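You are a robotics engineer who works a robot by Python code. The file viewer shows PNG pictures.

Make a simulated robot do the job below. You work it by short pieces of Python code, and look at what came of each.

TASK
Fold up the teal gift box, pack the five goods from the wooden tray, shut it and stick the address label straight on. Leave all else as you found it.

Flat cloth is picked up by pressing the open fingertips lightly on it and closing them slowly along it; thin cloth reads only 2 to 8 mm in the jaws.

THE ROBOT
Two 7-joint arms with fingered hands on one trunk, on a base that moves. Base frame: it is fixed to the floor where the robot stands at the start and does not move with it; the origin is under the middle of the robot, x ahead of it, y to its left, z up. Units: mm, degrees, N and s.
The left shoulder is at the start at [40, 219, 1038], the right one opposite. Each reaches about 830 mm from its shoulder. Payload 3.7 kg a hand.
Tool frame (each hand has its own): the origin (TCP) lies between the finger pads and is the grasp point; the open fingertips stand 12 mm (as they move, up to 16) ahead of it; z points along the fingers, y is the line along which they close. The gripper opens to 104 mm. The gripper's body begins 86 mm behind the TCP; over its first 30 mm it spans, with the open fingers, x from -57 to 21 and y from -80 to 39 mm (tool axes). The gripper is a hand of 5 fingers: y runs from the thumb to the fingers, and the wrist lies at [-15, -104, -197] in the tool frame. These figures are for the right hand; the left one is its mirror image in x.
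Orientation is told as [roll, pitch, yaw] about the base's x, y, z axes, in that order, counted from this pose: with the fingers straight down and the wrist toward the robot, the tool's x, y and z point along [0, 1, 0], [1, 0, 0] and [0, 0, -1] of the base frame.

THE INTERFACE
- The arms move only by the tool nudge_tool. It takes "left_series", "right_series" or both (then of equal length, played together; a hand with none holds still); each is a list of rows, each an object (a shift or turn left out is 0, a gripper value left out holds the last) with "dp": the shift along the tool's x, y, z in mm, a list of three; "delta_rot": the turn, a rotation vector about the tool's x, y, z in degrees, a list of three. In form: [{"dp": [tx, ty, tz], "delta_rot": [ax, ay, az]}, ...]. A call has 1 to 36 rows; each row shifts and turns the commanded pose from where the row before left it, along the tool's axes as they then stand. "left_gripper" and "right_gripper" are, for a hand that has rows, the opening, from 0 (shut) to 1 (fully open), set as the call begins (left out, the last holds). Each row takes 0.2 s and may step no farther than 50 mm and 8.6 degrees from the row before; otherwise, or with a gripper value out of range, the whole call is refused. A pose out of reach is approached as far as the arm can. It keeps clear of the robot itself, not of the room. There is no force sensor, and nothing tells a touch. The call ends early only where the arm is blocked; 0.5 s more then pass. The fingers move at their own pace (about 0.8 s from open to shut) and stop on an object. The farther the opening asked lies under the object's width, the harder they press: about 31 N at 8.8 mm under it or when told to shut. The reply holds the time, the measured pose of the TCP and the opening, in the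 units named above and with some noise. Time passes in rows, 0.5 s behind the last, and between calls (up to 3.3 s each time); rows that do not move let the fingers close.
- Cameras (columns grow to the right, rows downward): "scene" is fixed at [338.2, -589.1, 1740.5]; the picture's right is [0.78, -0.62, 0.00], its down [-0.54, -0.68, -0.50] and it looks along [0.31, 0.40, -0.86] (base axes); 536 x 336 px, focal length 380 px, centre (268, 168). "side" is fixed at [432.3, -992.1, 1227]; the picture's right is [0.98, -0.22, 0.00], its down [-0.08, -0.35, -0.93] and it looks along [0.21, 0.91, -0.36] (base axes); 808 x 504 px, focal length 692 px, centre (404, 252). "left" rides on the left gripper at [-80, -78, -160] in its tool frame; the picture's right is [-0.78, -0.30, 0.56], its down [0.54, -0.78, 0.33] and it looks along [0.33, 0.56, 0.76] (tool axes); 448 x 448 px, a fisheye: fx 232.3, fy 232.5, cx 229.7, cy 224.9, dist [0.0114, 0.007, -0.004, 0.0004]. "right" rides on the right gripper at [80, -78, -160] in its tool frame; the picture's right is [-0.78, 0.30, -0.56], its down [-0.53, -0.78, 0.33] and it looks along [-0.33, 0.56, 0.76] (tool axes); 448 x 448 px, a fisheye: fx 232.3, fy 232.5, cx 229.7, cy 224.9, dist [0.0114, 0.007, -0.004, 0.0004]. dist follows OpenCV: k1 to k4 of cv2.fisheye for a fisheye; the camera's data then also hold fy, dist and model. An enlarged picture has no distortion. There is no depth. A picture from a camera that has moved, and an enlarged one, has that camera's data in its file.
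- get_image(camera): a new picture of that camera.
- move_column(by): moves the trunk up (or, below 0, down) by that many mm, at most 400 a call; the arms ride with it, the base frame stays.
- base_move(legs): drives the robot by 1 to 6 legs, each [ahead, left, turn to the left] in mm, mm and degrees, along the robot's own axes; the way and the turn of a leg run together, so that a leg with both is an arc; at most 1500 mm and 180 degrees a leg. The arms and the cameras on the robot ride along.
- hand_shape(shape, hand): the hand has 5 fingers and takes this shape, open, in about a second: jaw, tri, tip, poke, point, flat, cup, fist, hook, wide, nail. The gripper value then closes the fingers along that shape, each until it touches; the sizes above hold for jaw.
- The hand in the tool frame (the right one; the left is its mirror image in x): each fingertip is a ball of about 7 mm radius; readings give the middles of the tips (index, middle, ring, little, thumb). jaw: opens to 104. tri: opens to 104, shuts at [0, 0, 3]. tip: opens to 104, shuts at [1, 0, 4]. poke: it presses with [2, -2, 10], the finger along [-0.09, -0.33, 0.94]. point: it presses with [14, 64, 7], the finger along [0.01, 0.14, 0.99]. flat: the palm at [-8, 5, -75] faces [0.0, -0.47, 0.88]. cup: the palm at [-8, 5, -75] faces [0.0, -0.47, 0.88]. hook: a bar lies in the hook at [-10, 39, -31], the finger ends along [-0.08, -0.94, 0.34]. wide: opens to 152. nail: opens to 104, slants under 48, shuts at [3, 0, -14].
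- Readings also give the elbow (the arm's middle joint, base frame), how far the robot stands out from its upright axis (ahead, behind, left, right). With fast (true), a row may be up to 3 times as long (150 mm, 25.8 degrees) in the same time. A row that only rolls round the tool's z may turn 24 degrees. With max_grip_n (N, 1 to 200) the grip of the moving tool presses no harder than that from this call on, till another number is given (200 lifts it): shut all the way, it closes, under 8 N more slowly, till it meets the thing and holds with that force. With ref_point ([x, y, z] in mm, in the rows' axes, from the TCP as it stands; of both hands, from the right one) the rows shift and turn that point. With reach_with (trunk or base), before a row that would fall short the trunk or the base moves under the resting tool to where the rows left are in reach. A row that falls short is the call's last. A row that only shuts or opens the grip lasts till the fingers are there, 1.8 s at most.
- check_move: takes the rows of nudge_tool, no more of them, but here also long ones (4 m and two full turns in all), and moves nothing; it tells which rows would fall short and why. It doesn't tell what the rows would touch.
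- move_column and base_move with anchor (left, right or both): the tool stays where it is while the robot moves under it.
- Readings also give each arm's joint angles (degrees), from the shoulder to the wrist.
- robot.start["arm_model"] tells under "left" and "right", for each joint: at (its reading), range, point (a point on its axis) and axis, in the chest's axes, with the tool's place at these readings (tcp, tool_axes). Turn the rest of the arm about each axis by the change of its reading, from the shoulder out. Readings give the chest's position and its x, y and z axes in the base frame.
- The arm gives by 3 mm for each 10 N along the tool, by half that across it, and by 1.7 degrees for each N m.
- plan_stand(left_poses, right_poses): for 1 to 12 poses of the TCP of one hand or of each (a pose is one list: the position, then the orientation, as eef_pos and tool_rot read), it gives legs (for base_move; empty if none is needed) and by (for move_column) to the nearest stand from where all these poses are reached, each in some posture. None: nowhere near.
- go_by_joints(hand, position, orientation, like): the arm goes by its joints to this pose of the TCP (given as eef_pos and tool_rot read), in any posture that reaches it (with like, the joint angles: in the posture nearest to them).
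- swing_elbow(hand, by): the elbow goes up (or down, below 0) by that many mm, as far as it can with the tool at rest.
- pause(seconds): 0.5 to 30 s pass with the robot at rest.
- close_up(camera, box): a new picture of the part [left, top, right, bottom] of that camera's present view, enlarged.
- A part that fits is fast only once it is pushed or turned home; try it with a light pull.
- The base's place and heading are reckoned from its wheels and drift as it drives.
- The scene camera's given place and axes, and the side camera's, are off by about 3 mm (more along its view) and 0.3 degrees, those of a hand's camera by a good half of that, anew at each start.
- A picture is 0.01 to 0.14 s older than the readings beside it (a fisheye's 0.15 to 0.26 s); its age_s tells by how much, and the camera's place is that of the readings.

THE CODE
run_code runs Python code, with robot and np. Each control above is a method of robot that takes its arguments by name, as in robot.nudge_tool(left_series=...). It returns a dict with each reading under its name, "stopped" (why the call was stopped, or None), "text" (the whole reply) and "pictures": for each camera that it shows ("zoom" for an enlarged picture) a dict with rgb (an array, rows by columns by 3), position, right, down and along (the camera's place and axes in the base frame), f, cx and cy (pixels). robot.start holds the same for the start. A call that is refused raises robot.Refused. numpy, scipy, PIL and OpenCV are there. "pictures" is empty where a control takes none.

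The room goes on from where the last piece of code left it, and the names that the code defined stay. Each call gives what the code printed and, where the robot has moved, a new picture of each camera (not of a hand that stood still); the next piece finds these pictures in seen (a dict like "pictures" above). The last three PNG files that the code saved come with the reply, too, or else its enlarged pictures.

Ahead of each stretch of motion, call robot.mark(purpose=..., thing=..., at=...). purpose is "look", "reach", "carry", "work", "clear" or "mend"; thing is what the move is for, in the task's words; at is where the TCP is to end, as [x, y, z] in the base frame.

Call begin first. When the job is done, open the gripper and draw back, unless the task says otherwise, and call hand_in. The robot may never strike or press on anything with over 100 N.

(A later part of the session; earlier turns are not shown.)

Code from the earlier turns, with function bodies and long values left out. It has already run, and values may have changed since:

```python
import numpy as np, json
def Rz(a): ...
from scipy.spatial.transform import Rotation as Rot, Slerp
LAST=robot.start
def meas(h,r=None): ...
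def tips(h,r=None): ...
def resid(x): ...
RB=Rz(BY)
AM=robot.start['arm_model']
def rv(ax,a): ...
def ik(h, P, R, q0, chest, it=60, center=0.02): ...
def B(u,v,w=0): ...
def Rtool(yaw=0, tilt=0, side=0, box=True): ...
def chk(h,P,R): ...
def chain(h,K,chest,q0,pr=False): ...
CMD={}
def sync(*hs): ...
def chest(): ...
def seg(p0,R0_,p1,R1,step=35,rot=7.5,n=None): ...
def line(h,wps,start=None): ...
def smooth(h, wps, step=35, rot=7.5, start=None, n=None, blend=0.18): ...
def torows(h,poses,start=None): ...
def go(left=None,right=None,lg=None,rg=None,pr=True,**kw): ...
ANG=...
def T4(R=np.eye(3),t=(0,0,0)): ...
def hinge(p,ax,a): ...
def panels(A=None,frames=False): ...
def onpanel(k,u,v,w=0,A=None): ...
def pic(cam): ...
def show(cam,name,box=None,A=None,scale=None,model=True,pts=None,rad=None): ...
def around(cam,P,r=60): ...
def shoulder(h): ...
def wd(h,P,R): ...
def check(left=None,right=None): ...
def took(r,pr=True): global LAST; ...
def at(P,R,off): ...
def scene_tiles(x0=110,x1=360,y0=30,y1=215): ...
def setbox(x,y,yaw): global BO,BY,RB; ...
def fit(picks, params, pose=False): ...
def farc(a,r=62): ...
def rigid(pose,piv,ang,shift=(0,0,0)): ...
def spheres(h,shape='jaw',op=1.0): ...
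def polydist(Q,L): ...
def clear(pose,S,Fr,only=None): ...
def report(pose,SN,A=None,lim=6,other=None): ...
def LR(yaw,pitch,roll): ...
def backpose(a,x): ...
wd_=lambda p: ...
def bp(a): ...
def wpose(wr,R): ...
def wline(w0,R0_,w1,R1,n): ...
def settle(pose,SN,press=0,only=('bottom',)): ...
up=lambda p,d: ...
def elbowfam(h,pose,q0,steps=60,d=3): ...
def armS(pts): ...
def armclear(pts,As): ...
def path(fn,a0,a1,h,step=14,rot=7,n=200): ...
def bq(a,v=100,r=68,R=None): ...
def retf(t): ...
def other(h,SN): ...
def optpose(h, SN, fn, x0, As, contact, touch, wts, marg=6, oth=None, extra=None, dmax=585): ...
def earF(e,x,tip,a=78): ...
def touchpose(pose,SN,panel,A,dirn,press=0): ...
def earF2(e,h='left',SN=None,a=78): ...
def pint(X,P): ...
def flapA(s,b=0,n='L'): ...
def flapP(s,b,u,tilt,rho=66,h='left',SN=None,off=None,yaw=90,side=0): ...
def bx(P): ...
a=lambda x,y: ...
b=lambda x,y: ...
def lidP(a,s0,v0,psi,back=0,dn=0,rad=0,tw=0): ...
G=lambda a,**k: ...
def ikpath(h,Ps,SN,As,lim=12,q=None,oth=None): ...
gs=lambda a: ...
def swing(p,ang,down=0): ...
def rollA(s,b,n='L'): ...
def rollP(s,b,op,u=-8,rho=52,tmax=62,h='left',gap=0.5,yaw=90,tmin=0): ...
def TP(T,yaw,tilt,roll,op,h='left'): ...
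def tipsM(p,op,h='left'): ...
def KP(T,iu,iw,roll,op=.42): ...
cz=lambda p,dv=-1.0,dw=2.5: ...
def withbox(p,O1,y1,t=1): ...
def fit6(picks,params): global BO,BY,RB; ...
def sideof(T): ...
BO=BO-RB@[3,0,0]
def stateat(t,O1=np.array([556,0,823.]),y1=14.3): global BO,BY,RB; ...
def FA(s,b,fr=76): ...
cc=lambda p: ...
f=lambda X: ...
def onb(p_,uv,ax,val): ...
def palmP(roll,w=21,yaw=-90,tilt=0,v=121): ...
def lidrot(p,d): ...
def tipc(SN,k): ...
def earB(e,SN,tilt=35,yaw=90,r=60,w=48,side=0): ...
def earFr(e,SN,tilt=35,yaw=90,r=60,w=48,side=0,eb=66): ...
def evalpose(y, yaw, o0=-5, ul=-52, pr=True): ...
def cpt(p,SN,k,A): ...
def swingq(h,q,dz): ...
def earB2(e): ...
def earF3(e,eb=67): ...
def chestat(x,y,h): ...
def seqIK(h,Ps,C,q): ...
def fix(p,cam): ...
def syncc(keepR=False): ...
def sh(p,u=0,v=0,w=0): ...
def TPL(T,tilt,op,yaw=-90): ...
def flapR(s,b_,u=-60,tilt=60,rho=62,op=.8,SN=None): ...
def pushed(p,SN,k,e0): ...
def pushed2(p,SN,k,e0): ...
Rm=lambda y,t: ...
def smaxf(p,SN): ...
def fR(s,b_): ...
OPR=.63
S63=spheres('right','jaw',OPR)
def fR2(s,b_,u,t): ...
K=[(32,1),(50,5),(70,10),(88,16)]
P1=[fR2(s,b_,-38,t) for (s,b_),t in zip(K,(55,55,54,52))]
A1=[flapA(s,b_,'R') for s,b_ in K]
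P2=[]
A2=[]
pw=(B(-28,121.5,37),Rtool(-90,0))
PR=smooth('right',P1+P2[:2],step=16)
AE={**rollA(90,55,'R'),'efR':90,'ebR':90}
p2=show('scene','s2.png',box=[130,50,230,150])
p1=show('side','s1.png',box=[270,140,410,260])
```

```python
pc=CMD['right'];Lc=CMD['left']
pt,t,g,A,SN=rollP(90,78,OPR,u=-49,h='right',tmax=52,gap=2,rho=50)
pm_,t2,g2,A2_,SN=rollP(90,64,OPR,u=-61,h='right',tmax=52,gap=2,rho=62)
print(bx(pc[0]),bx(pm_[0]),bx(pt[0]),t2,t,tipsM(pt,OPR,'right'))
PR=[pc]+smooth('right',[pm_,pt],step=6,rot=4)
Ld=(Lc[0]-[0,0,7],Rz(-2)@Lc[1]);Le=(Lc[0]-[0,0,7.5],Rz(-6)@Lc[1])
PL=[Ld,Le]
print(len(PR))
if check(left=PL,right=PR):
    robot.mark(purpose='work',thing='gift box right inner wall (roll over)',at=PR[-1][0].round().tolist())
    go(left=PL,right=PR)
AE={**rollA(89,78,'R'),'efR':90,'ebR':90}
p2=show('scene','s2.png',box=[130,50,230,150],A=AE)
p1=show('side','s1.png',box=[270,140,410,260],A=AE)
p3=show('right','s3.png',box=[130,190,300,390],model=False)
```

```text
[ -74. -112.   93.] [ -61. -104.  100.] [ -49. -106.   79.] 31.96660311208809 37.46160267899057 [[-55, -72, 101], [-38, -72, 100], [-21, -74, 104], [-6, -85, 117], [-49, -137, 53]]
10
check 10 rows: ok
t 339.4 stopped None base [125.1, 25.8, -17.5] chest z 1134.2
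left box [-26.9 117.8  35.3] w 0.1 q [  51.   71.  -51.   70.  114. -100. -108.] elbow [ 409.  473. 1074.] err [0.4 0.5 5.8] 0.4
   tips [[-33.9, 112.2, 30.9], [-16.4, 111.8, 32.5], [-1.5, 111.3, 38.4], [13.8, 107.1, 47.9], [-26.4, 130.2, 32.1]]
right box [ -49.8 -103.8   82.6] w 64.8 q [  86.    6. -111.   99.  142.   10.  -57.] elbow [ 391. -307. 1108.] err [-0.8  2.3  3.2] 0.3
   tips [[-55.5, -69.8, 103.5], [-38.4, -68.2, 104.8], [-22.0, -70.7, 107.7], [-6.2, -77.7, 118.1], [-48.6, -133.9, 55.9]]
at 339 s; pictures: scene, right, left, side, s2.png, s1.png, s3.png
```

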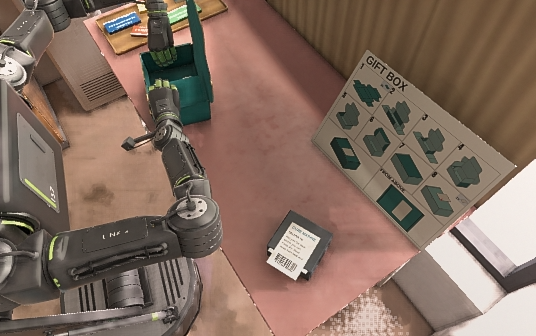

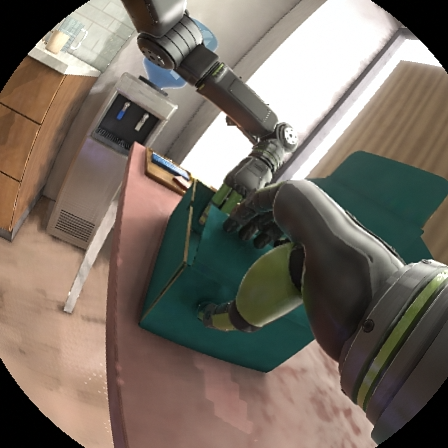

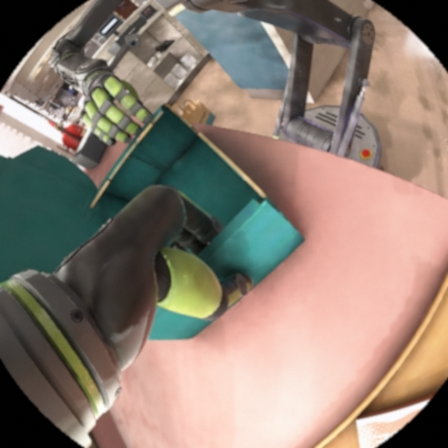

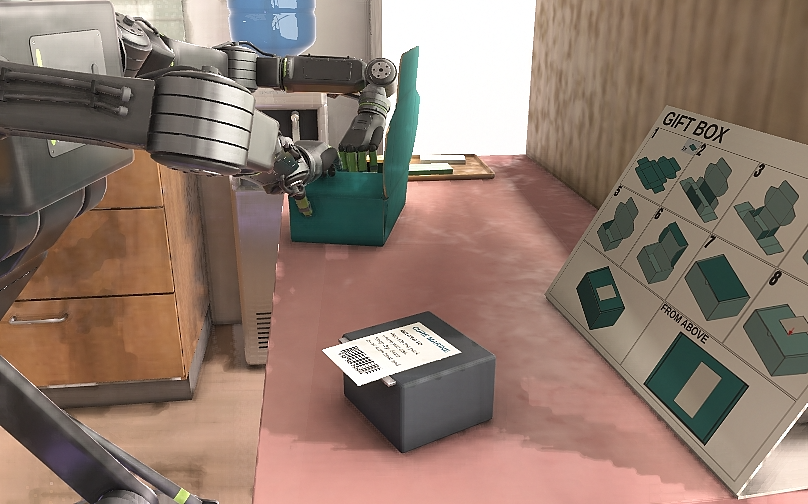

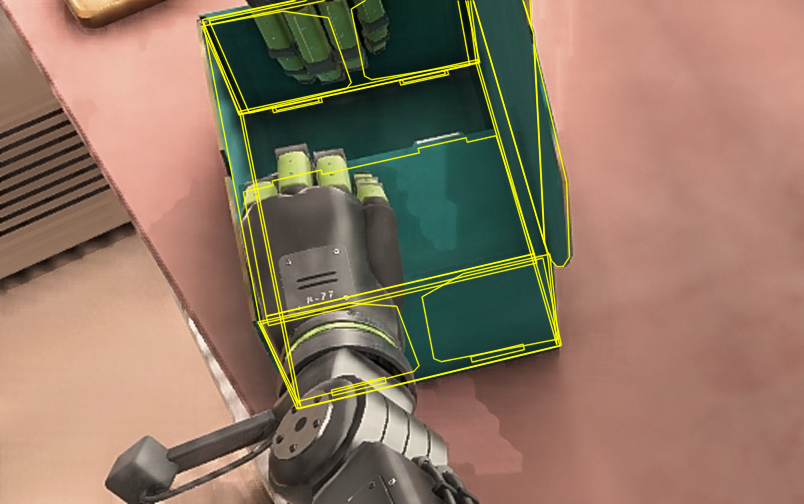

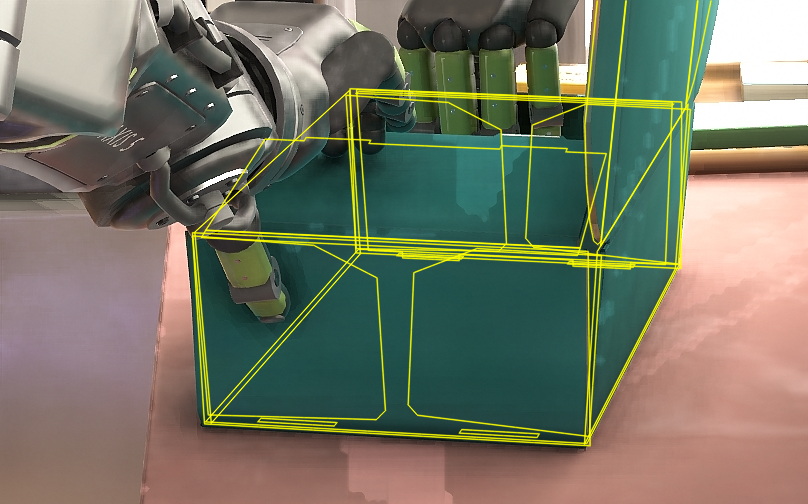

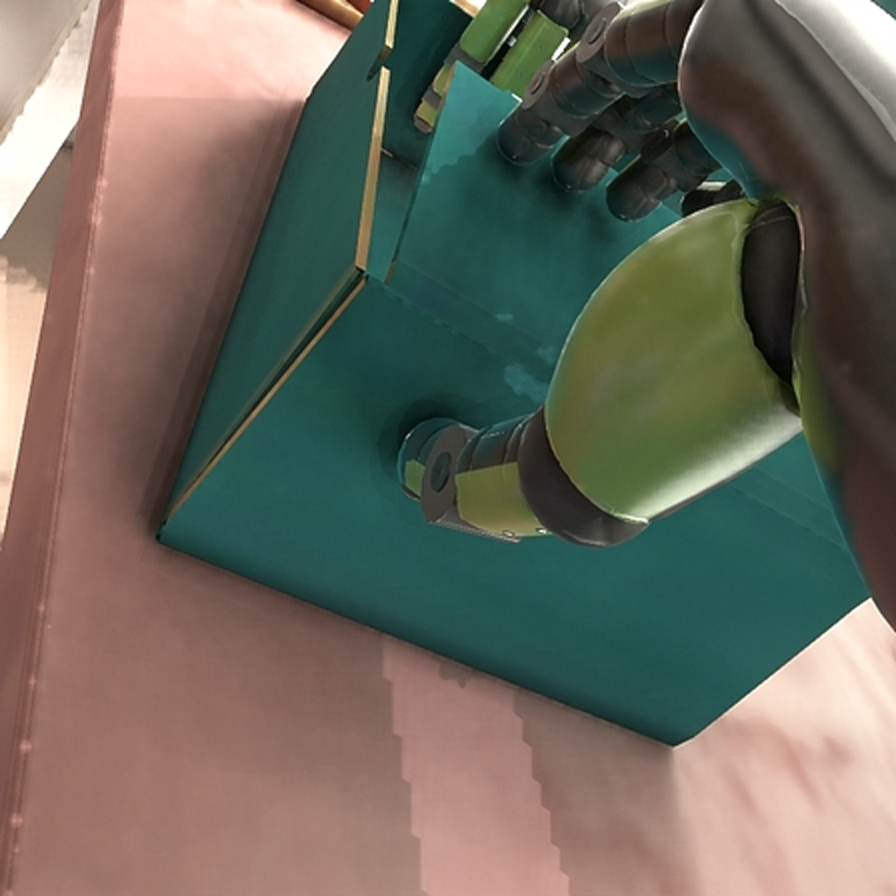

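```python
def TPR(T,tilt,op,yaw=90,roll=0):
    R=Rtool(yaw,tilt)@rv([0,1,0],roll);return at(B(*T),R,[0,-8-52*op,3-op])
def bpush(p,SN,b0,s=89.5):
    b_=b0
    while b_<182 and clear(p,SN[0],panels(rollA(s,b_,'R'),True),['inR'])['inR'].min()<-1:b_+=1
    A=rollA(s,b_,'R');Fr=panels(A,True);d=clear(p,SN[0],Fr,['inR'])['inR'];i=d.argmin();P=p[0]+p[1]@SN[0][i,:3];M=Fr['inR'][0];Q=(P-M[:3,3])@M[:3,:3]
    return b_,SN[1][i],round(abs(Q[1])-212.5)
cR=np.array([-0.8,2.0,2.0])
ops=np.linspace(.63,.36,11)[1:];ts=np.interp(np.arange(1,11),[0,4,10],[32,16,4]);ws=np.interp(np.arange(1,11),[0,10],[55,43])
b_=72;PR=[]
for op,t,w in zip(ops,ts,ws):
    p=TPR((-48.5,-134.5,w),t,op);SN=spheres('right','jaw',op);b_,n,rho=bpush(p,SN,b_)
    print(round(op,2),round(t,1),bx(p[0]),b_,n,rho,report(p,SN,rollA(89.5,b_,'R'),4));PR.append(sh(p,*(-cR)))
check(right=PR)
```

```text
0.6 28.0 [ -48. -101.   74.] 90 mtip 55 ttip/efR:2 t2/sideR:3 ttip/sideR:-1 itip/inR:-0 mtip/inR:-1 rtip/inR:3
0.58 24.0 [ -48. -101.   70.] 98 mtip 54 ttip/efR:2 t2/sideR:3 ttip/sideR:-1 itip/inR:0 mtip/inR:-0 rtip/inR:4
0.55 20.0 [ -48. -101.   66.] 105 mtip 53 ttip/efR:2 t2/sideR:3 ttip/sideR:-1 itip/inR:-0 mtip/inR:-1 rtip/inR:3
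0.52 16.0 [ -48. -101.   62.] 113 mtip 53 ttip/efR:2 t2/sideR:2 ttip/sideR:-1 itip/inR:0 mtip/inR:-0 rtip/inR:3
0.5 14.0 [ -48. -102.   60.] 118 mtip 52 ttip/efR:2 t2/sideR:2 ttip/sideR:-1 itip/inR:-0 mtip/inR:-0 rtip/inR:3
0.47 12.0 [ -48. -103.   57.] 123 mtip 51 ttip/efR:2 t2/sideR:2 ttip/sideR:-1 itip/inR:-0 mtip/inR:-1 rtip/inR:3
0.44 10.0 [ -48. -104.   54.] 128 mtip 51 ttip/efR:2 t2/sideR:2 ttip/sideR:-1 itip/inR:-0 mtip/inR:-1 rtip/inR:3
0.41 8.0 [ -48. -106.   52.] 133 mtip 51 ttip/efR:2 t2/sideR:2 ttip/sideR:-1 itip/inR:-0 mtip/inR:-1 rtip/inR:3
0.39 6.0 [ -48. -107.   50.] 138 mtip 50 ttip/efR:2 t2/sideR:2 ttip/sideR:-1 itip/inR:-0 mtip/inR:-1 rtip/inR:3
0.36 4.0 [ -48. -108.   47.] 143 mtip 50 ttip/efR:2 t2/sideR:2 ttip/sideR:-1 itip/inR:-0 mtip/inR:-0 rtip/inR:3
check 10 rows: ok
at 339 s; pictures: scene, side
```

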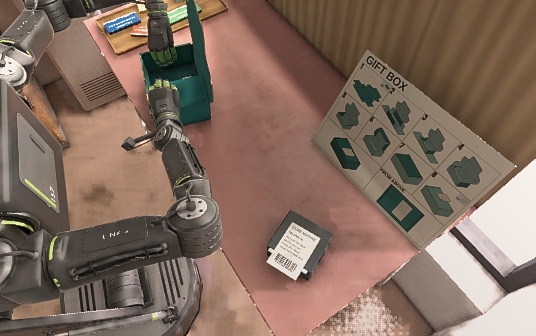

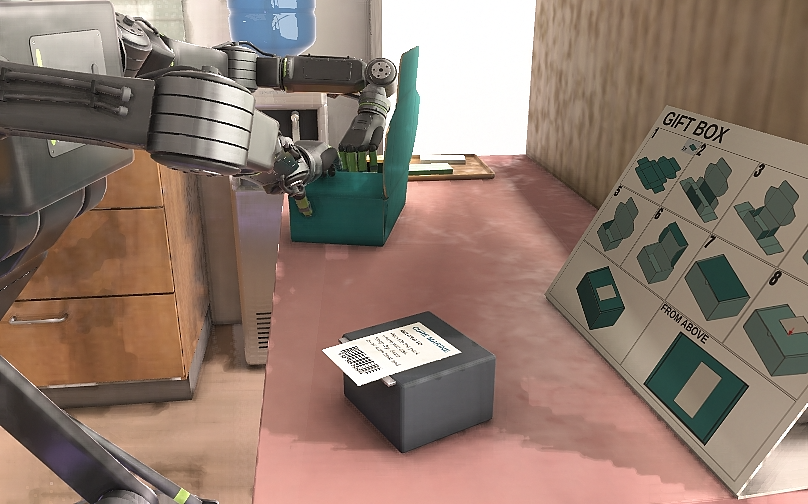

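```python
robot.mark(purpose='work',thing='gift box right inner wall (roll over)',at=PR[-1][0].round().tolist())
go(right=PR,rg=.36,max_grip_n=7)
AE={**rollA(89.5,143,'R'),'efR':90,'ebR':90}
p2=show('scene','s2.png',box=[130,50,230,150],A=AE)
p1=show('side','s1.png',box=[270,140,410,260],A=AE)
p3=show('left','s3.png',box=[70,70,270,270],model=False)
```

```text
Traceback (most recent call last):
  File "code200", line 2, in <module>
    go(right=PR,rg=.36,max_grip_n=7)
    ~~^^^^^^^^^^^^^^^^^^^^^^^^^^^^^^
  File "code19", line 59, in go
    r=robot.nudge_tool(**A,**kw)
Refused: row 1 steps farther than a row can; nothing moved
at 339 s; pictures: scene, side
```

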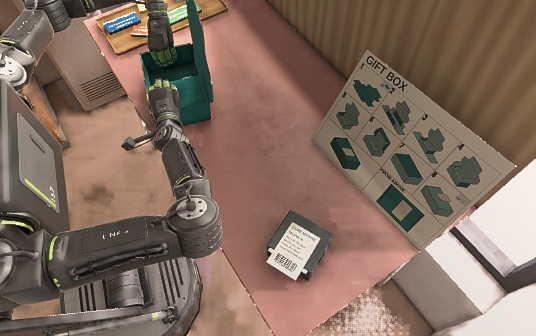

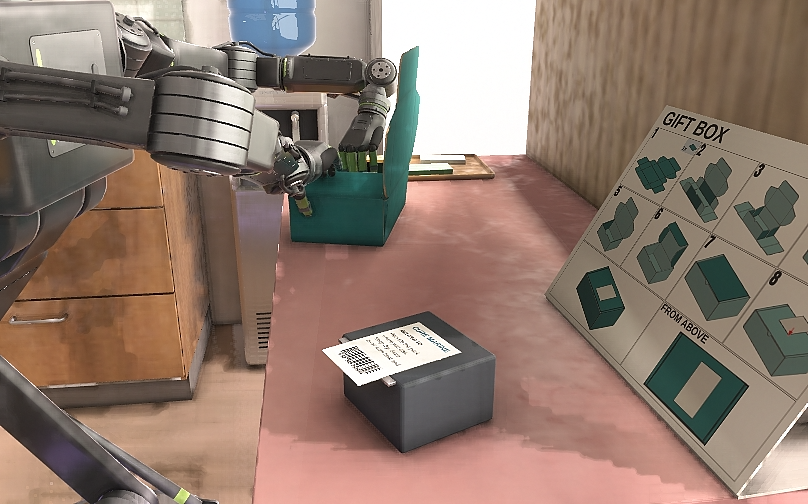

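```python
ops=np.linspace(.63,.36,11)[1:];ts=np.interp(np.arange(1,11),[0,4,10],[37.5,18,4]);ws=np.interp(np.arange(1,11),[0,10],[55,43])
b_=72;PR=[]
for op,t,w in zip(ops,ts,ws):
    p=TPR((-48.5,-134.5,w),t,op);SN=spheres('right','jaw',op);b_,n,rho=bpush(p,SN,b_);print((b_,rho),end=' ');PR.append(sh(p,*(-cR)))
print()
robot.mark(purpose='work',thing='gift box right inner wall (roll over)',at=PR[-1][0].round().tolist())
go(right=PR,rg=.36,max_grip_n=7)
AE={**rollA(89.5,143,'R'),'efR':90,'ebR':90}
p2=show('scene','s2.png',box=[130,50,230,150],A=AE)
p1=show('side','s1.png',box=[270,140,410,260],A=AE)
p3=show('left','s3.png',box=[70,70,270,270],model=False)
```

```text
(85, 53) (93, 52) (102, 52) (111, 52) (116, 51) (122, 50) (127, 50) (133, 50) (138, 50) (143, 50) 
t 341.9 stopped None base [125.1, 25.8, -17.5] chest z 1136.3
left box [-27.3 117.9  35.3] w 0.1 q [  51.   72.  -51.   71.  114. -100. -108.] elbow [ 413.  474. 1074.] err [0.  0.6 5.8] 0.3
   tips [[-34.2, 112.3, 31.0], [-16.8, 111.9, 32.5], [-1.8, 111.4, 38.3], [13.4, 107.3, 47.8], [-25.7, 129.7, 32.4]]
right box [ -47.3 -109.2   48.3] w 33.0 q [ 116.  -19. -131.   88.  147.   -6.  -23.] elbow [ 389. -164. 1255.] err [0.4 0.8 2.8] 0.2
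   tips [[-52.8, -88.8, 46.8], [-35.8, -87.3, 45.4], [-20.3, -89.6, 49.6], [-4.9, -91.5, 61.9], [-47.2, -135.7, 42.8]]
at 342 s; pictures: scene, right, side, s2.png, s1.png, s3.png
```

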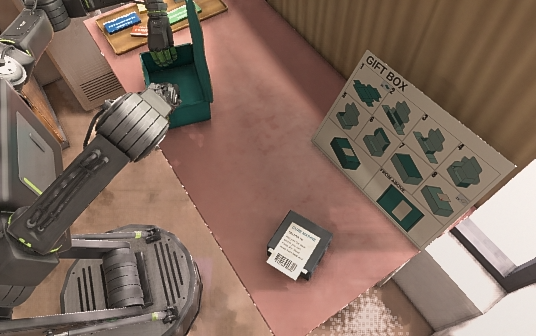

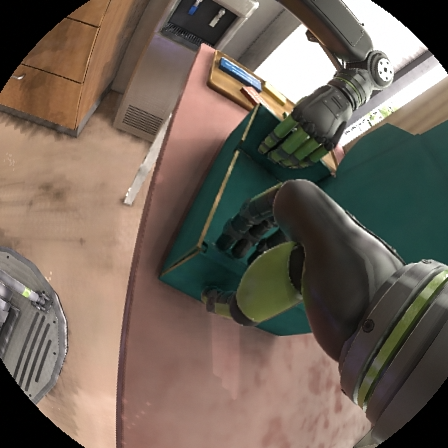

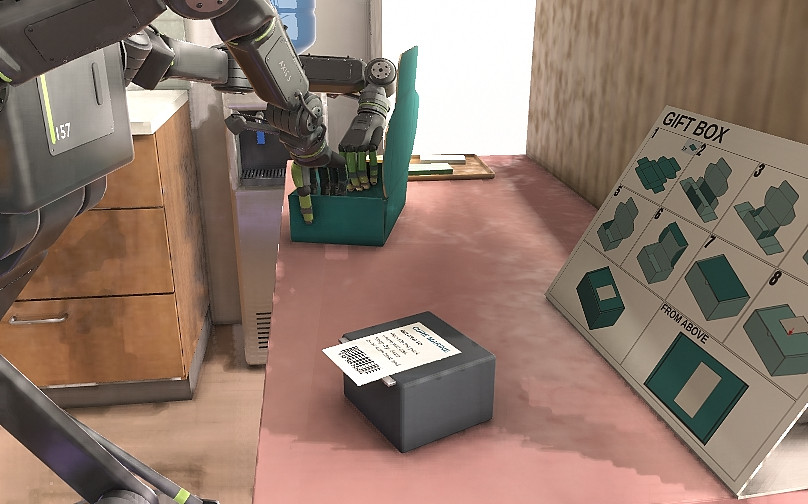

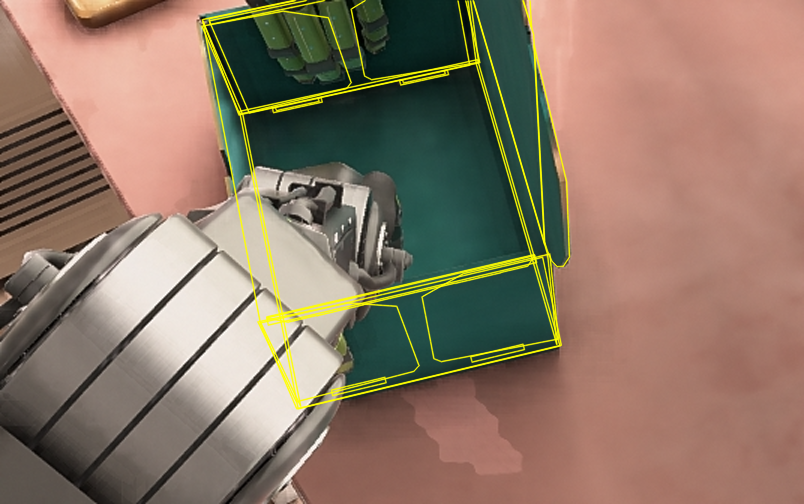

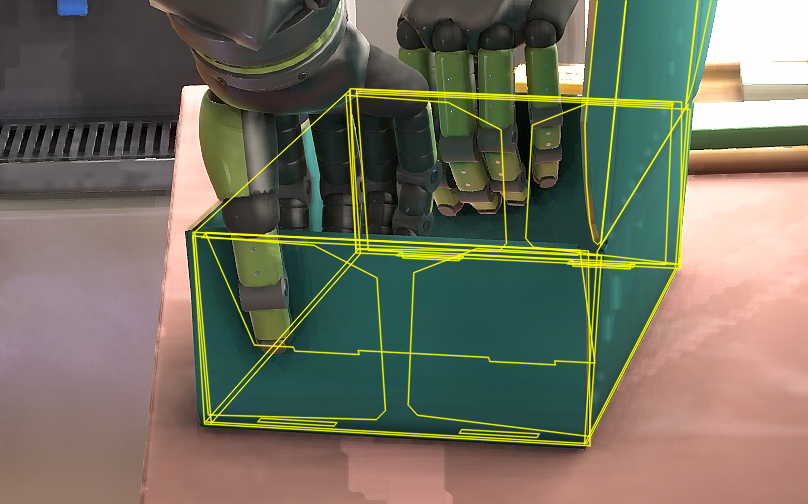

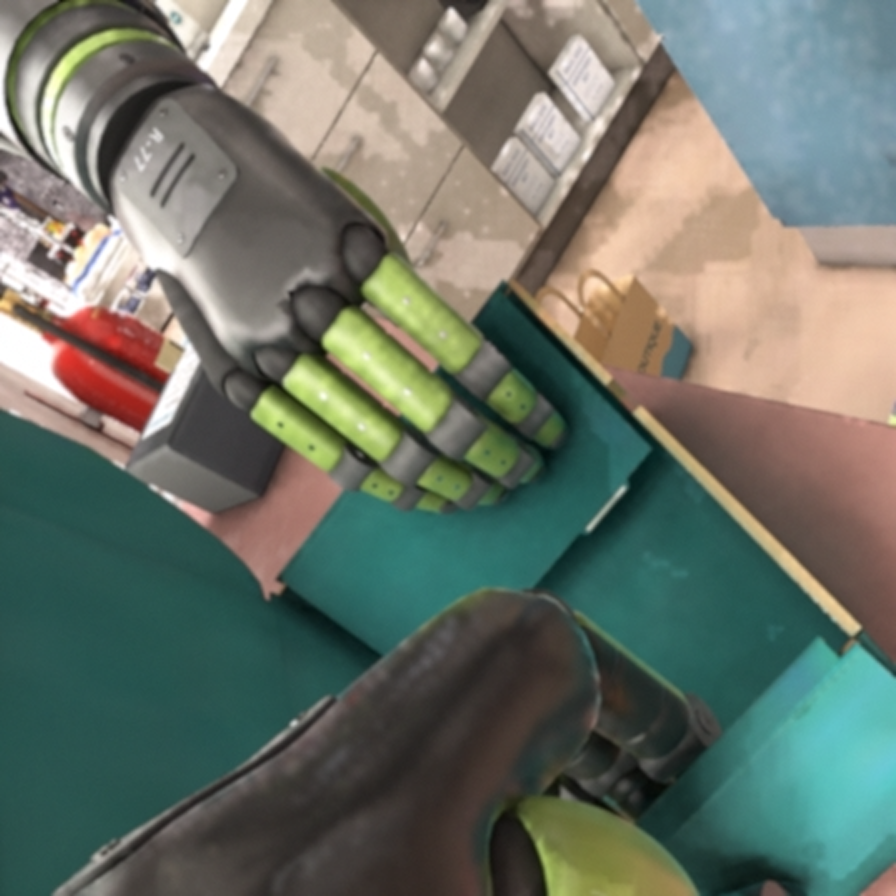

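```python
def palmR(roll,w=21,yaw=90,tilt=0,v=-122.5,u=-48): return (B(u,v,w),Rtool(yaw,tilt)@rv([0,1,0],roll))
SCr=spheres('right','jaw',.08)
Aw={'sideR':90,'in1R':45,'in2R':135,'efR':90,'ebR':90}
for ro in(0,14,22,28):
    p=palmR(ro,20,88,-3.5);print(ro,tipsM(p,.08,'right'),report(p,SCr,Aw,14))
p0=CMD['right'];p2_=(B(-48,-123.3,35.5),Rtool(90,0));fl=pint([0,1],[p0,p2_])
PR=[fl(t) for t in np.linspace(0,1,11)[1:]]+[p2_]
PP=[palmR(ro,w,yw,ti) for ro,w,yw,ti in((0,25,90,0),(7,22,89,-1),(14,21,88.5,-2),(21,20,88,-3),(28,19,88,-3.5),(29.5,15,89,-4))]
r=robot.check_move(right_series=torows('right',PR+PP));print(r['text'][:900])
q=ikpath('right',[PR[-1]]+PP,SCr,Aw,-9)
print(AM['right']['range'])
```

```text
0 [[-54, -111, 15], [-37, -112, 15], [-21, -111, 19], [-5, -109, 32], [-48, -135, 18]] itip/bottom:8 m2/bottom:13 mtip/bottom:8 rtip/bottom:12 ttip/bottom:12 i0/front:14 i1/efR:14 i2/efR:6 itip/efR:2 l1/efR:10 l2/efR:6 ltip/efR:4 m2/efR:8 mtip/efR:1 r2/efR:8 rtip/efR:2 t0/efR:8 t1/efR:11 t2/efR:7 ttip/efR:3 l1/ebR:12 l2/ebR:9 ltip/ebR:8 i2/sideR:9 itip/sideR:5 l1/sideR:13 l2/sideR:9 ltip/sideR:7 m2/sideR:11 mtip/sideR:4 r2/sideR:11 rtip/sideR:5 t0/sideR:4 t1/sideR:9 t2/sideR:4 ttip/sideR:-0 l0/stripR:11 palm/stripR:14 t0/stripR:4 t1/stripR:11 i1/inR:12 i2/inR:5 itip/inR:0 l0/inR:11 l1/inR:8 l2/inR:4 ltip/inR:2 m2/inR:7 mtip/inR:-0 palm/inR:14 r2/inR:6 rtip/inR:0 t0/inR:8 t1/inR:13 t2/inR:8 ttip/inR:4 itip/table:11 mtip/table:11 ttip/table:12
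14 [[-54, -111, 17], [-38, -112, 13], [-21, -112, 13], [-4, -110, 21], [-49, -135, 18]] itip/bottom:9 ltip/bottom:14 m2/bottom:10 mtip/bottom:5 r2/bottom:10 rtip/bottom:5 ttip/bottom:12 i1/efR:14 i2/efR:6 itip/efR:2 l1/efR:11 l2/efR:6 ltip/efR:3 m2/efR:8 mtip/efR:1 r2/efR:7 rtip/efR:2 t0/efR:8 t1/efR:12 t2/efR:7 ttip/efR:2 l0/ebR:12 l1/ebR:9 l2/ebR:7 ltip/ebR:6 palm/ebR:14 i2/sideR:9 itip/sideR:5 l0/sideR:14 l1/sideR:12 l2/sideR:8 ltip/sideR:6 m2/sideR:11 mtip/sideR:4 palm/sideR:8 r2/sideR:10 rtip/sideR:4 t0/sideR:5 t1/sideR:9 t2/sideR:4 ttip/sideR:-0 l0/stripR:9 palm/stripR:3 t0/stripR:5 t1/stripR:12 i1/inR:12 i2/inR:5 itip/inR:0 l0/inR:9 l1/inR:8 l2/inR:4 ltip/inR:2 m2/inR:7 mtip/inR:-0 palm/inR:3 r2/inR:6 rtip/inR:0 t0/inR:9 t1/inR:13 t2/inR:9 ttip/inR:4 itip/table:12 m2/table:13 mtip/table:8 r2/table:13 rtip/table:8 ttip/table:12
22 [[-55, -111, 18], [-39, -112, 12], [-23, -112, 9], [-4, -111, 15], [-50, -135, 18]] itip/bottom:10 l2/bottom:12 ltip/bottom:8 m2/bottom:8 mtip/bottom:4 r2/bottom:6 rtip/bottom:2 ttip/bottom:12 i1/efR:14 i2/efR:6 itip/efR:2 l1/efR:12 l2/efR:6 ltip/efR:3 m2/efR:8 mtip/efR:1 r2/efR:7 rtip/efR:1 t0/efR:8 t1/efR:12 t2/efR:7 ttip/efR:2 l0/ebR:10 l1/ebR:9 l2/ebR:6 ltip/ebR:6 palm/ebR:1 i2/sideR:9 itip/sideR:5 l0/sideR:12 l1/sideR:11 l2/sideR:8 ltip/sideR:5 m2/sideR:11 mtip/sideR:4 palm/sideR:-2 r2/sideR:10 rtip/sideR:4 t0/sideR:5 t1/sideR:9 t2/sideR:4 ttip/sideR:-0 l0/stripR:10 palm/stripR:-7 t0/stripR:5 t1/stripR:13 i1/inR:12 i2/inR:5 itip/inR:1 l0/inR:8 l1/inR:7 l2/inR:3 ltip/inR:1 m2/inR:7 mtip/inR:-0 palm/inR:-7 r2/inR:6 rtip/inR:-0 t0/inR:9 t1/inR:13 t2/inR:9 ttip/inR:4 itip/table:13 ltip/table:11 m2/table:11 mtip/table:7 r2/table:9 rtip/table:5 ttip/table:13
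28 [[-55, -111, 19], [-40, -112, 11], [-24, -112, 7], [-5, -111, 11], [-50, -135, 18]] itip/bottom:11 l2/bottom:7 ltip/bottom:3 m2/bottom:7 mtip/bottom:3 r1/bottom:14 r2/bottom:3 rtip/bottom:-1 ttip/bottom:12 adapt/dustR:11 wrist/dustR:0 i1/efR:14 i2/efR:6 itip/efR:2 l1/efR:12 l2/efR:5 ltip/efR:2 m2/efR:8 mtip/efR:1 r2/efR:7 rtip/efR:1 t0/efR:9 t1/efR:12 t2/efR:7 ttip/efR:2 l0/ebR:9 l1/ebR:8 l2/ebR:6 ltip/ebR:6 palm/ebR:-8 i2/sideR:9 itip/sideR:5 l0/sideR:12 l1/sideR:11 l2/sideR:7 ltip/sideR:5 m2/sideR:11 mtip/sideR:4 palm/sideR:-10 r2/sideR:10 rtip/sideR:4 t0/sideR:5 t1/sideR:9 t2/sideR:4 ttip/sideR:-0 l0/stripR:13 palm/stripR:-15 t0/stripR:5 t1/stripR:14 i1/inR:12 i2/inR:5 itip/inR:1 l0/inR:8 l1/inR:7 l2/inR:3 ltip/inR:1 m2/inR:6 mtip/inR:-0 palm/inR:-15 r2/inR:5 rtip/inR:-0 t0/inR:9 t1/inR:14 t2/inR:9 ttip/inR:4 l2/table:10 ltip/table:6 m2/table:10 mtip/table:6 r2/table:6 rtip/table:2 ttip/table:13
every row is in reach
right fingertips at the last pose, as now bent (base frame): [[525.0, 155.0, 837.0], [539.0, 151.0, 828.0], [554.0, 142.0, 823.0], [570.0, 135.0, 827.0], [512.0, 110.0, 837.0]]
0 [ -48. -123.   36.] 468 [ 78  -3 -92  88  73 -52   7] 0 [ 401 -246 1069]  ('dustR', 112)
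1 [ -48. -122.   25.] 470 [ 70  -4 -86  87  68 -57   4] 0 [ 392 -241 1033]  ('dustR', 111)
2 [ -48. -122.   22.] 487 [ 68  -5 -83  82  75 -59   0] 0 [ 389 -236 1024]  ('dustR', 93)
3 [ -48. -122.   21.] 505 [ 67  -6 -81  76  82 -61  -4] 0 [ 388 -229 1018]  ('dustR', 77)
4 [ -48. -122.   20.] 522 [ 66  -7 -79  70  88 -64  -8] 0 [ 387 -221 1014]  ('dustR', 61)
5 [ -48. -122.   19.] 540 [ 65  -9 -77  64  94 -67 -11] 0 [ 386 -211 1009] palm/ebR:-9 palm/sideR:-10 palm/stripR:-16 palm/inR:-16 ('dustR', 48)
6 [ -48. -122.   15.] 548 [ 64 -10 -76  60  95 -68 -14] 0 [ 386 -204 1008] palm/ebR:-14 palm/sideR:-11 palm/stripR:-13 palm/inR:-15 ('dustR', 42)
[[-66.0, 170.0], [-23.0, 147.0], [-147.0, 147.0], [2.0, 144.0], [-164.0, 164.0], [-115.0, 115.0], [-172.0, 172.0]]
at 342 s; pictures: scene, side
```

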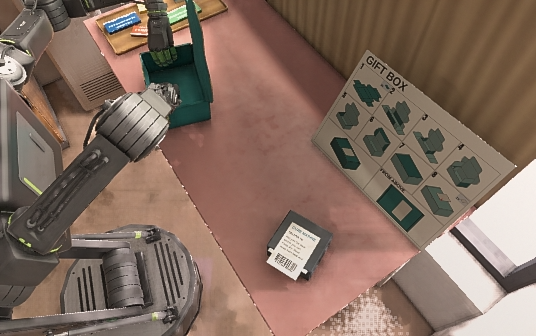

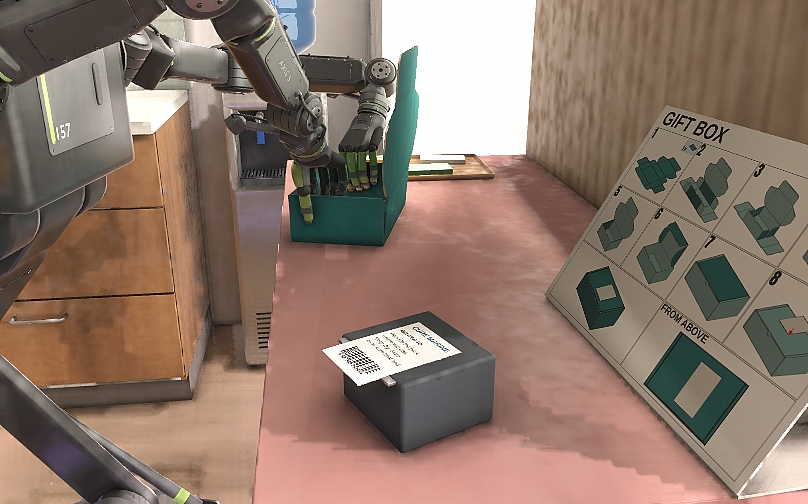

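```python
Lc=CMD['left'];Lu=(Lc[0]+[0,0,6.5],Lc[1])
fl=pint([0,1],[p0,(B(-48,-123.3,36),Rtool(90,0))]);PR=[fl(t) for t in np.linspace(0,1,11)[1:]]
robot.mark(purpose='work',thing='gift box right inner wall (press against the ears)',at=PR[-1][0].round().tolist())
go(left=[Lc]*5+[(Lc[0]+[0,0,3],Lc[1]),Lu],right=PR,rg=0,max_grip_n=7,pr=False)
go(right=[PR[-1]]*2,rg=0,max_grip_n=200)
AE={**rollA(90,178,'R'),'efR':90,'ebR':90}
p2=show('scene','s2.png',box=[130,50,230,150],A=AE)
p1=show('side','s1.png',box=[320,180,400,255],model=False)
p3=show('left','s3.png',box=[100,110,230,240],model=False)
```

```text
t 345.2 stopped None base [125.1, 25.7, -17.5] chest z 1134.3
left box [-26.5 116.8  36.3] w 1.9 q [  51.   72.  -51.   71.  114. -100. -108.] elbow [ 410.  475. 1074.] err [ 0.8 -0.5  0.3] 0.5
   tips [[-34.4, 111.6, 31.2], [-17.0, 109.4, 32.3], [-1.1, 106.5, 36.8], [14.3, 106.4, 48.5], [-22.7, 130.2, 32.5]]
right box [ -48.8 -122.    38.7] w 13.9 q [ 114.  -18. -130.   88.  131.  -12.   -9.] elbow [ 390. -172. 1247.] err [-0.8  1.3  2.7] 0.2
   tips [[-51.8, -115.4, 36.7], [-37.4, -114.2, 38.1], [-21.7, -112.3, 41.1], [-5.7, -111.8, 50.4], [-48.5, -132.8, 37.9]]
at 345 s; pictures: scene, right, side, s2.png, s1.png, s3.png
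```

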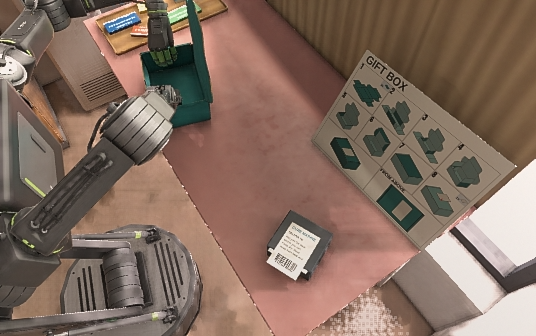

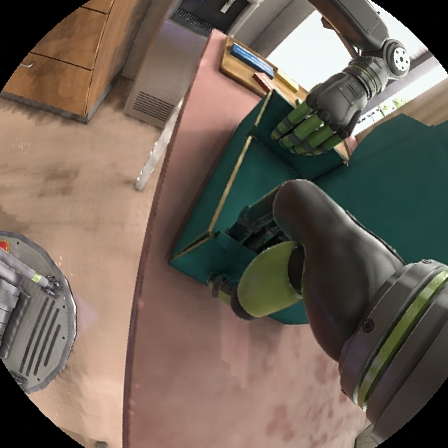

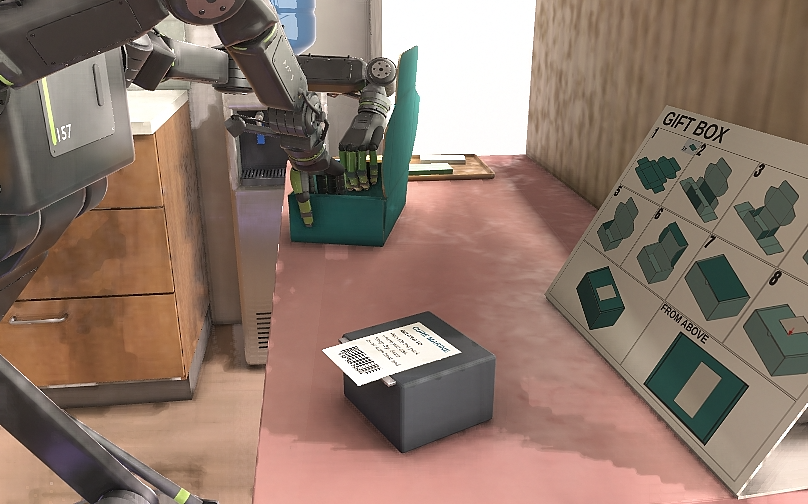

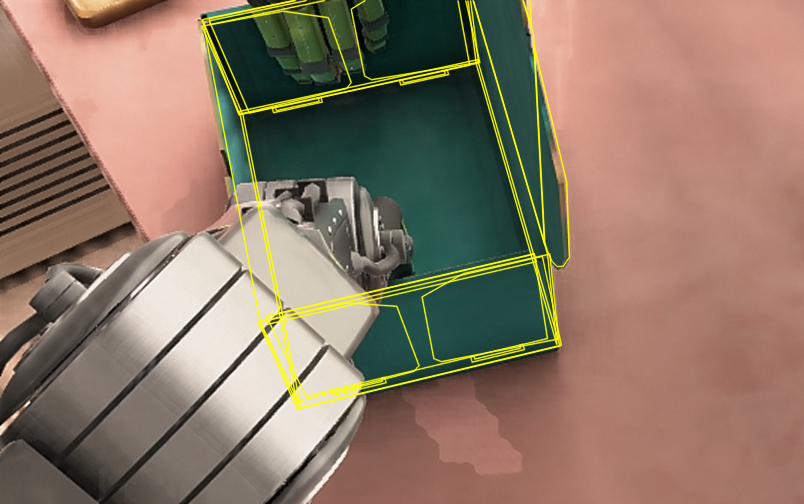

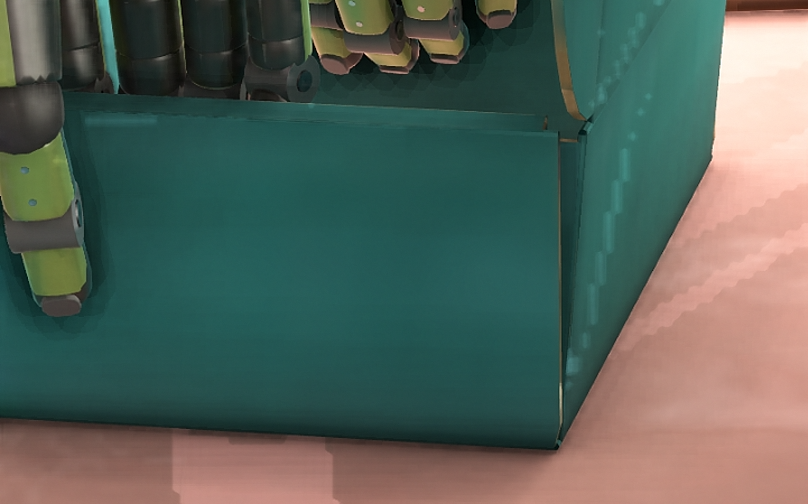

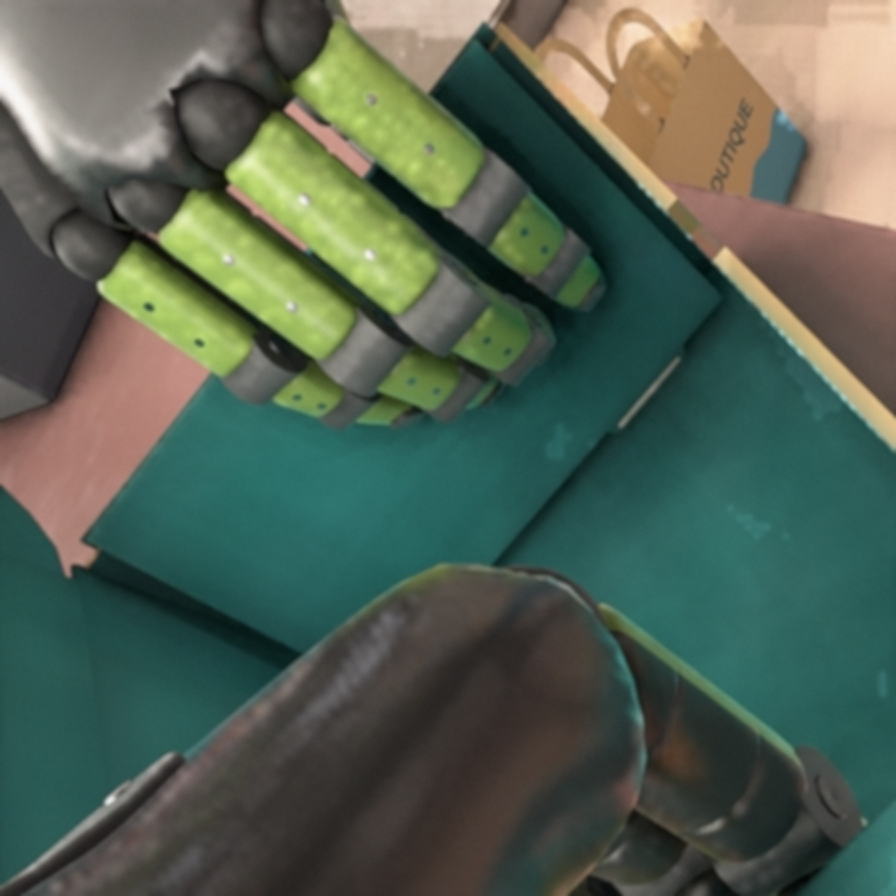

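```python
p3=show('left','s3.png',box=[160,130,235,205],model=False)
p4=show('right','s2.png',box=[190,195,270,275],model=False)
p1=show('side','s1.png',box=[360,180,400,215],model=False)
print(onb(p3,b(410,440),2,1.5))
print(LAST['right_fingertips'])
```

```text
[-42.  -79.2   1.5]
[[3.0, 6.6, 2.0], [-11.4, 7.9, 0.6], [-27.0, 9.8, -2.5], [-43.0, 10.3, -11.9], [-0.3, -10.8, 0.8]]
at 345 s; pictures: s3.png, s2.png, s1.png
```

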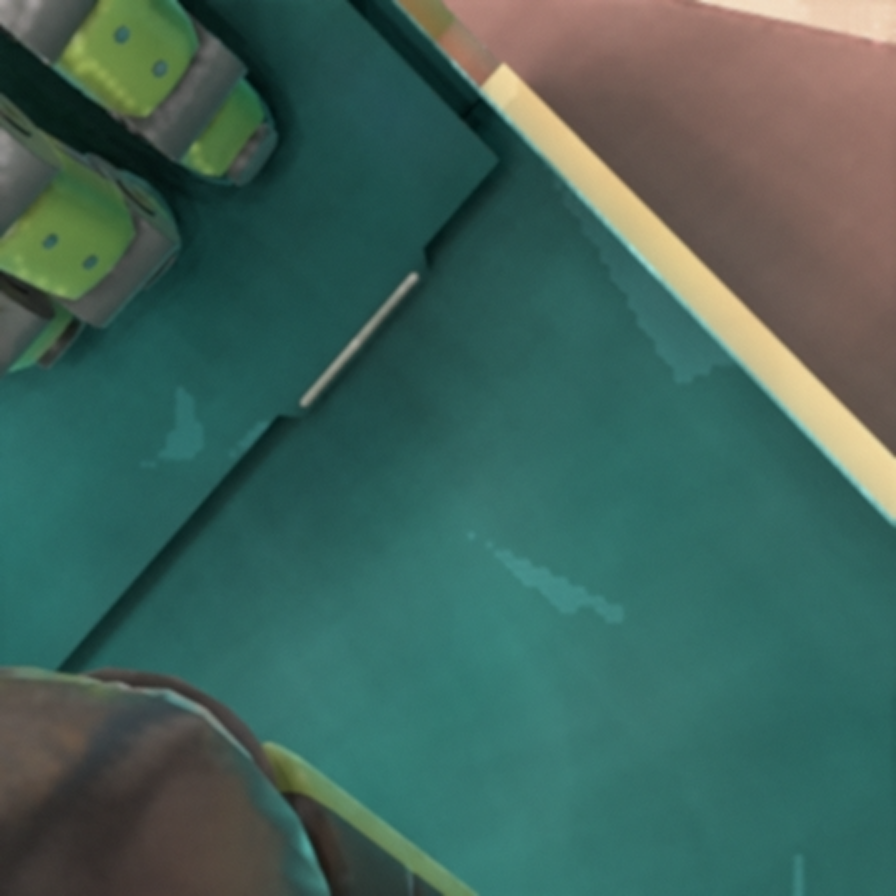

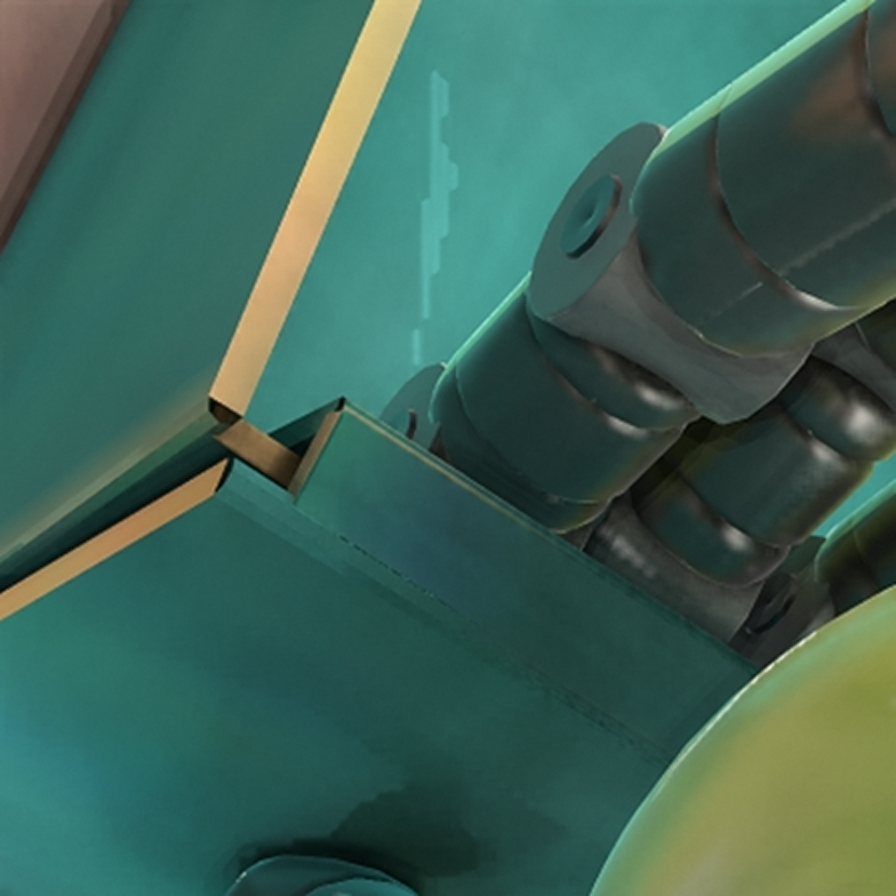

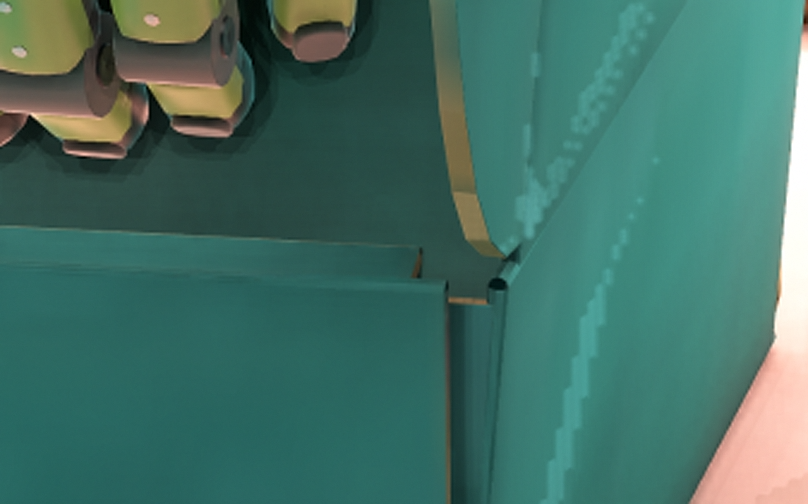

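```python
print(onb(p3,b(360,340),2,1.5))
S_=[(3.5,30,89,0),(7,24,88,0),(10.5,19.5,87,0),(14,17,86,0),(17.5,16.8,85,0),(21,17.1,84,0),(24.5,17.5,83,0),(28,17.8,82.3,0),(28,17,83.5,-1),(28,16.2,85,-2),(28,15.5,86.5,-3),(28,14.8,88,-3.5),(28,14.8,88,-3.5)]
PP=[palmR(ro,w,yw,ti,v=-123.3,u=-49-min(ro,14)/7) for ro,w,yw,ti in S_]
if check(right=PP):
    robot.mark(purpose='work',thing='gift box right inner wall (press tabs into the slots)',at=PP[-1][0].round().tolist())
    go(right=PP,max_grip_n=12)
    p,R=meas('right');print((RB.T@Rot.from_matrix(R@CMD['right'][1].T).as_rotvec(degrees=True)).round(1))
p3=show('left','s3.png',box=[160,130,235,205],model=False)
p4=show('right','s2.png',box=[170,185,270,285],model=False)
p1=show('side','s1.png',box=[350,180,400,220],model=False)
```

```text
[ -44.7 -104.4    1.5]
check 13 rows: ok
t 348.0 stopped None base [125.1, 25.7, -17.5] chest z 1137.7
left box [-26.7 117.7  36.5] w 2.3 q [  53.   72.  -54.   71.  114. -100. -108.] elbow [ 414.  474. 1080.] err [0.6 0.4 0.5] 0.3
   tips [[-33.9, 112.5, 32.4], [-16.7, 109.7, 33.5], [-1.4, 106.3, 37.3], [14.1, 107.2, 48.8], [-23.4, 133.3, 33.4]]
right box [ -48.2 -120.3   24.6] w 9.8 q [  82.   -9. -101.   66.  120.  -49.  -16.] elbow [ 412. -223. 1090.] err [2.8 3.  9.8] 2.6
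   tips [[-54.2, -115.6, 24.1], [-38.8, -113.2, 17.9], [-21.9, -110.9, 12.8], [-4.2, -114.4, 16.9], [-48.6, -134.5, 23.1]]
[ 0.6 -2.5  0.3]
at 348 s; pictures: scene, right, side, s3.png, s2.png, s1.png
```

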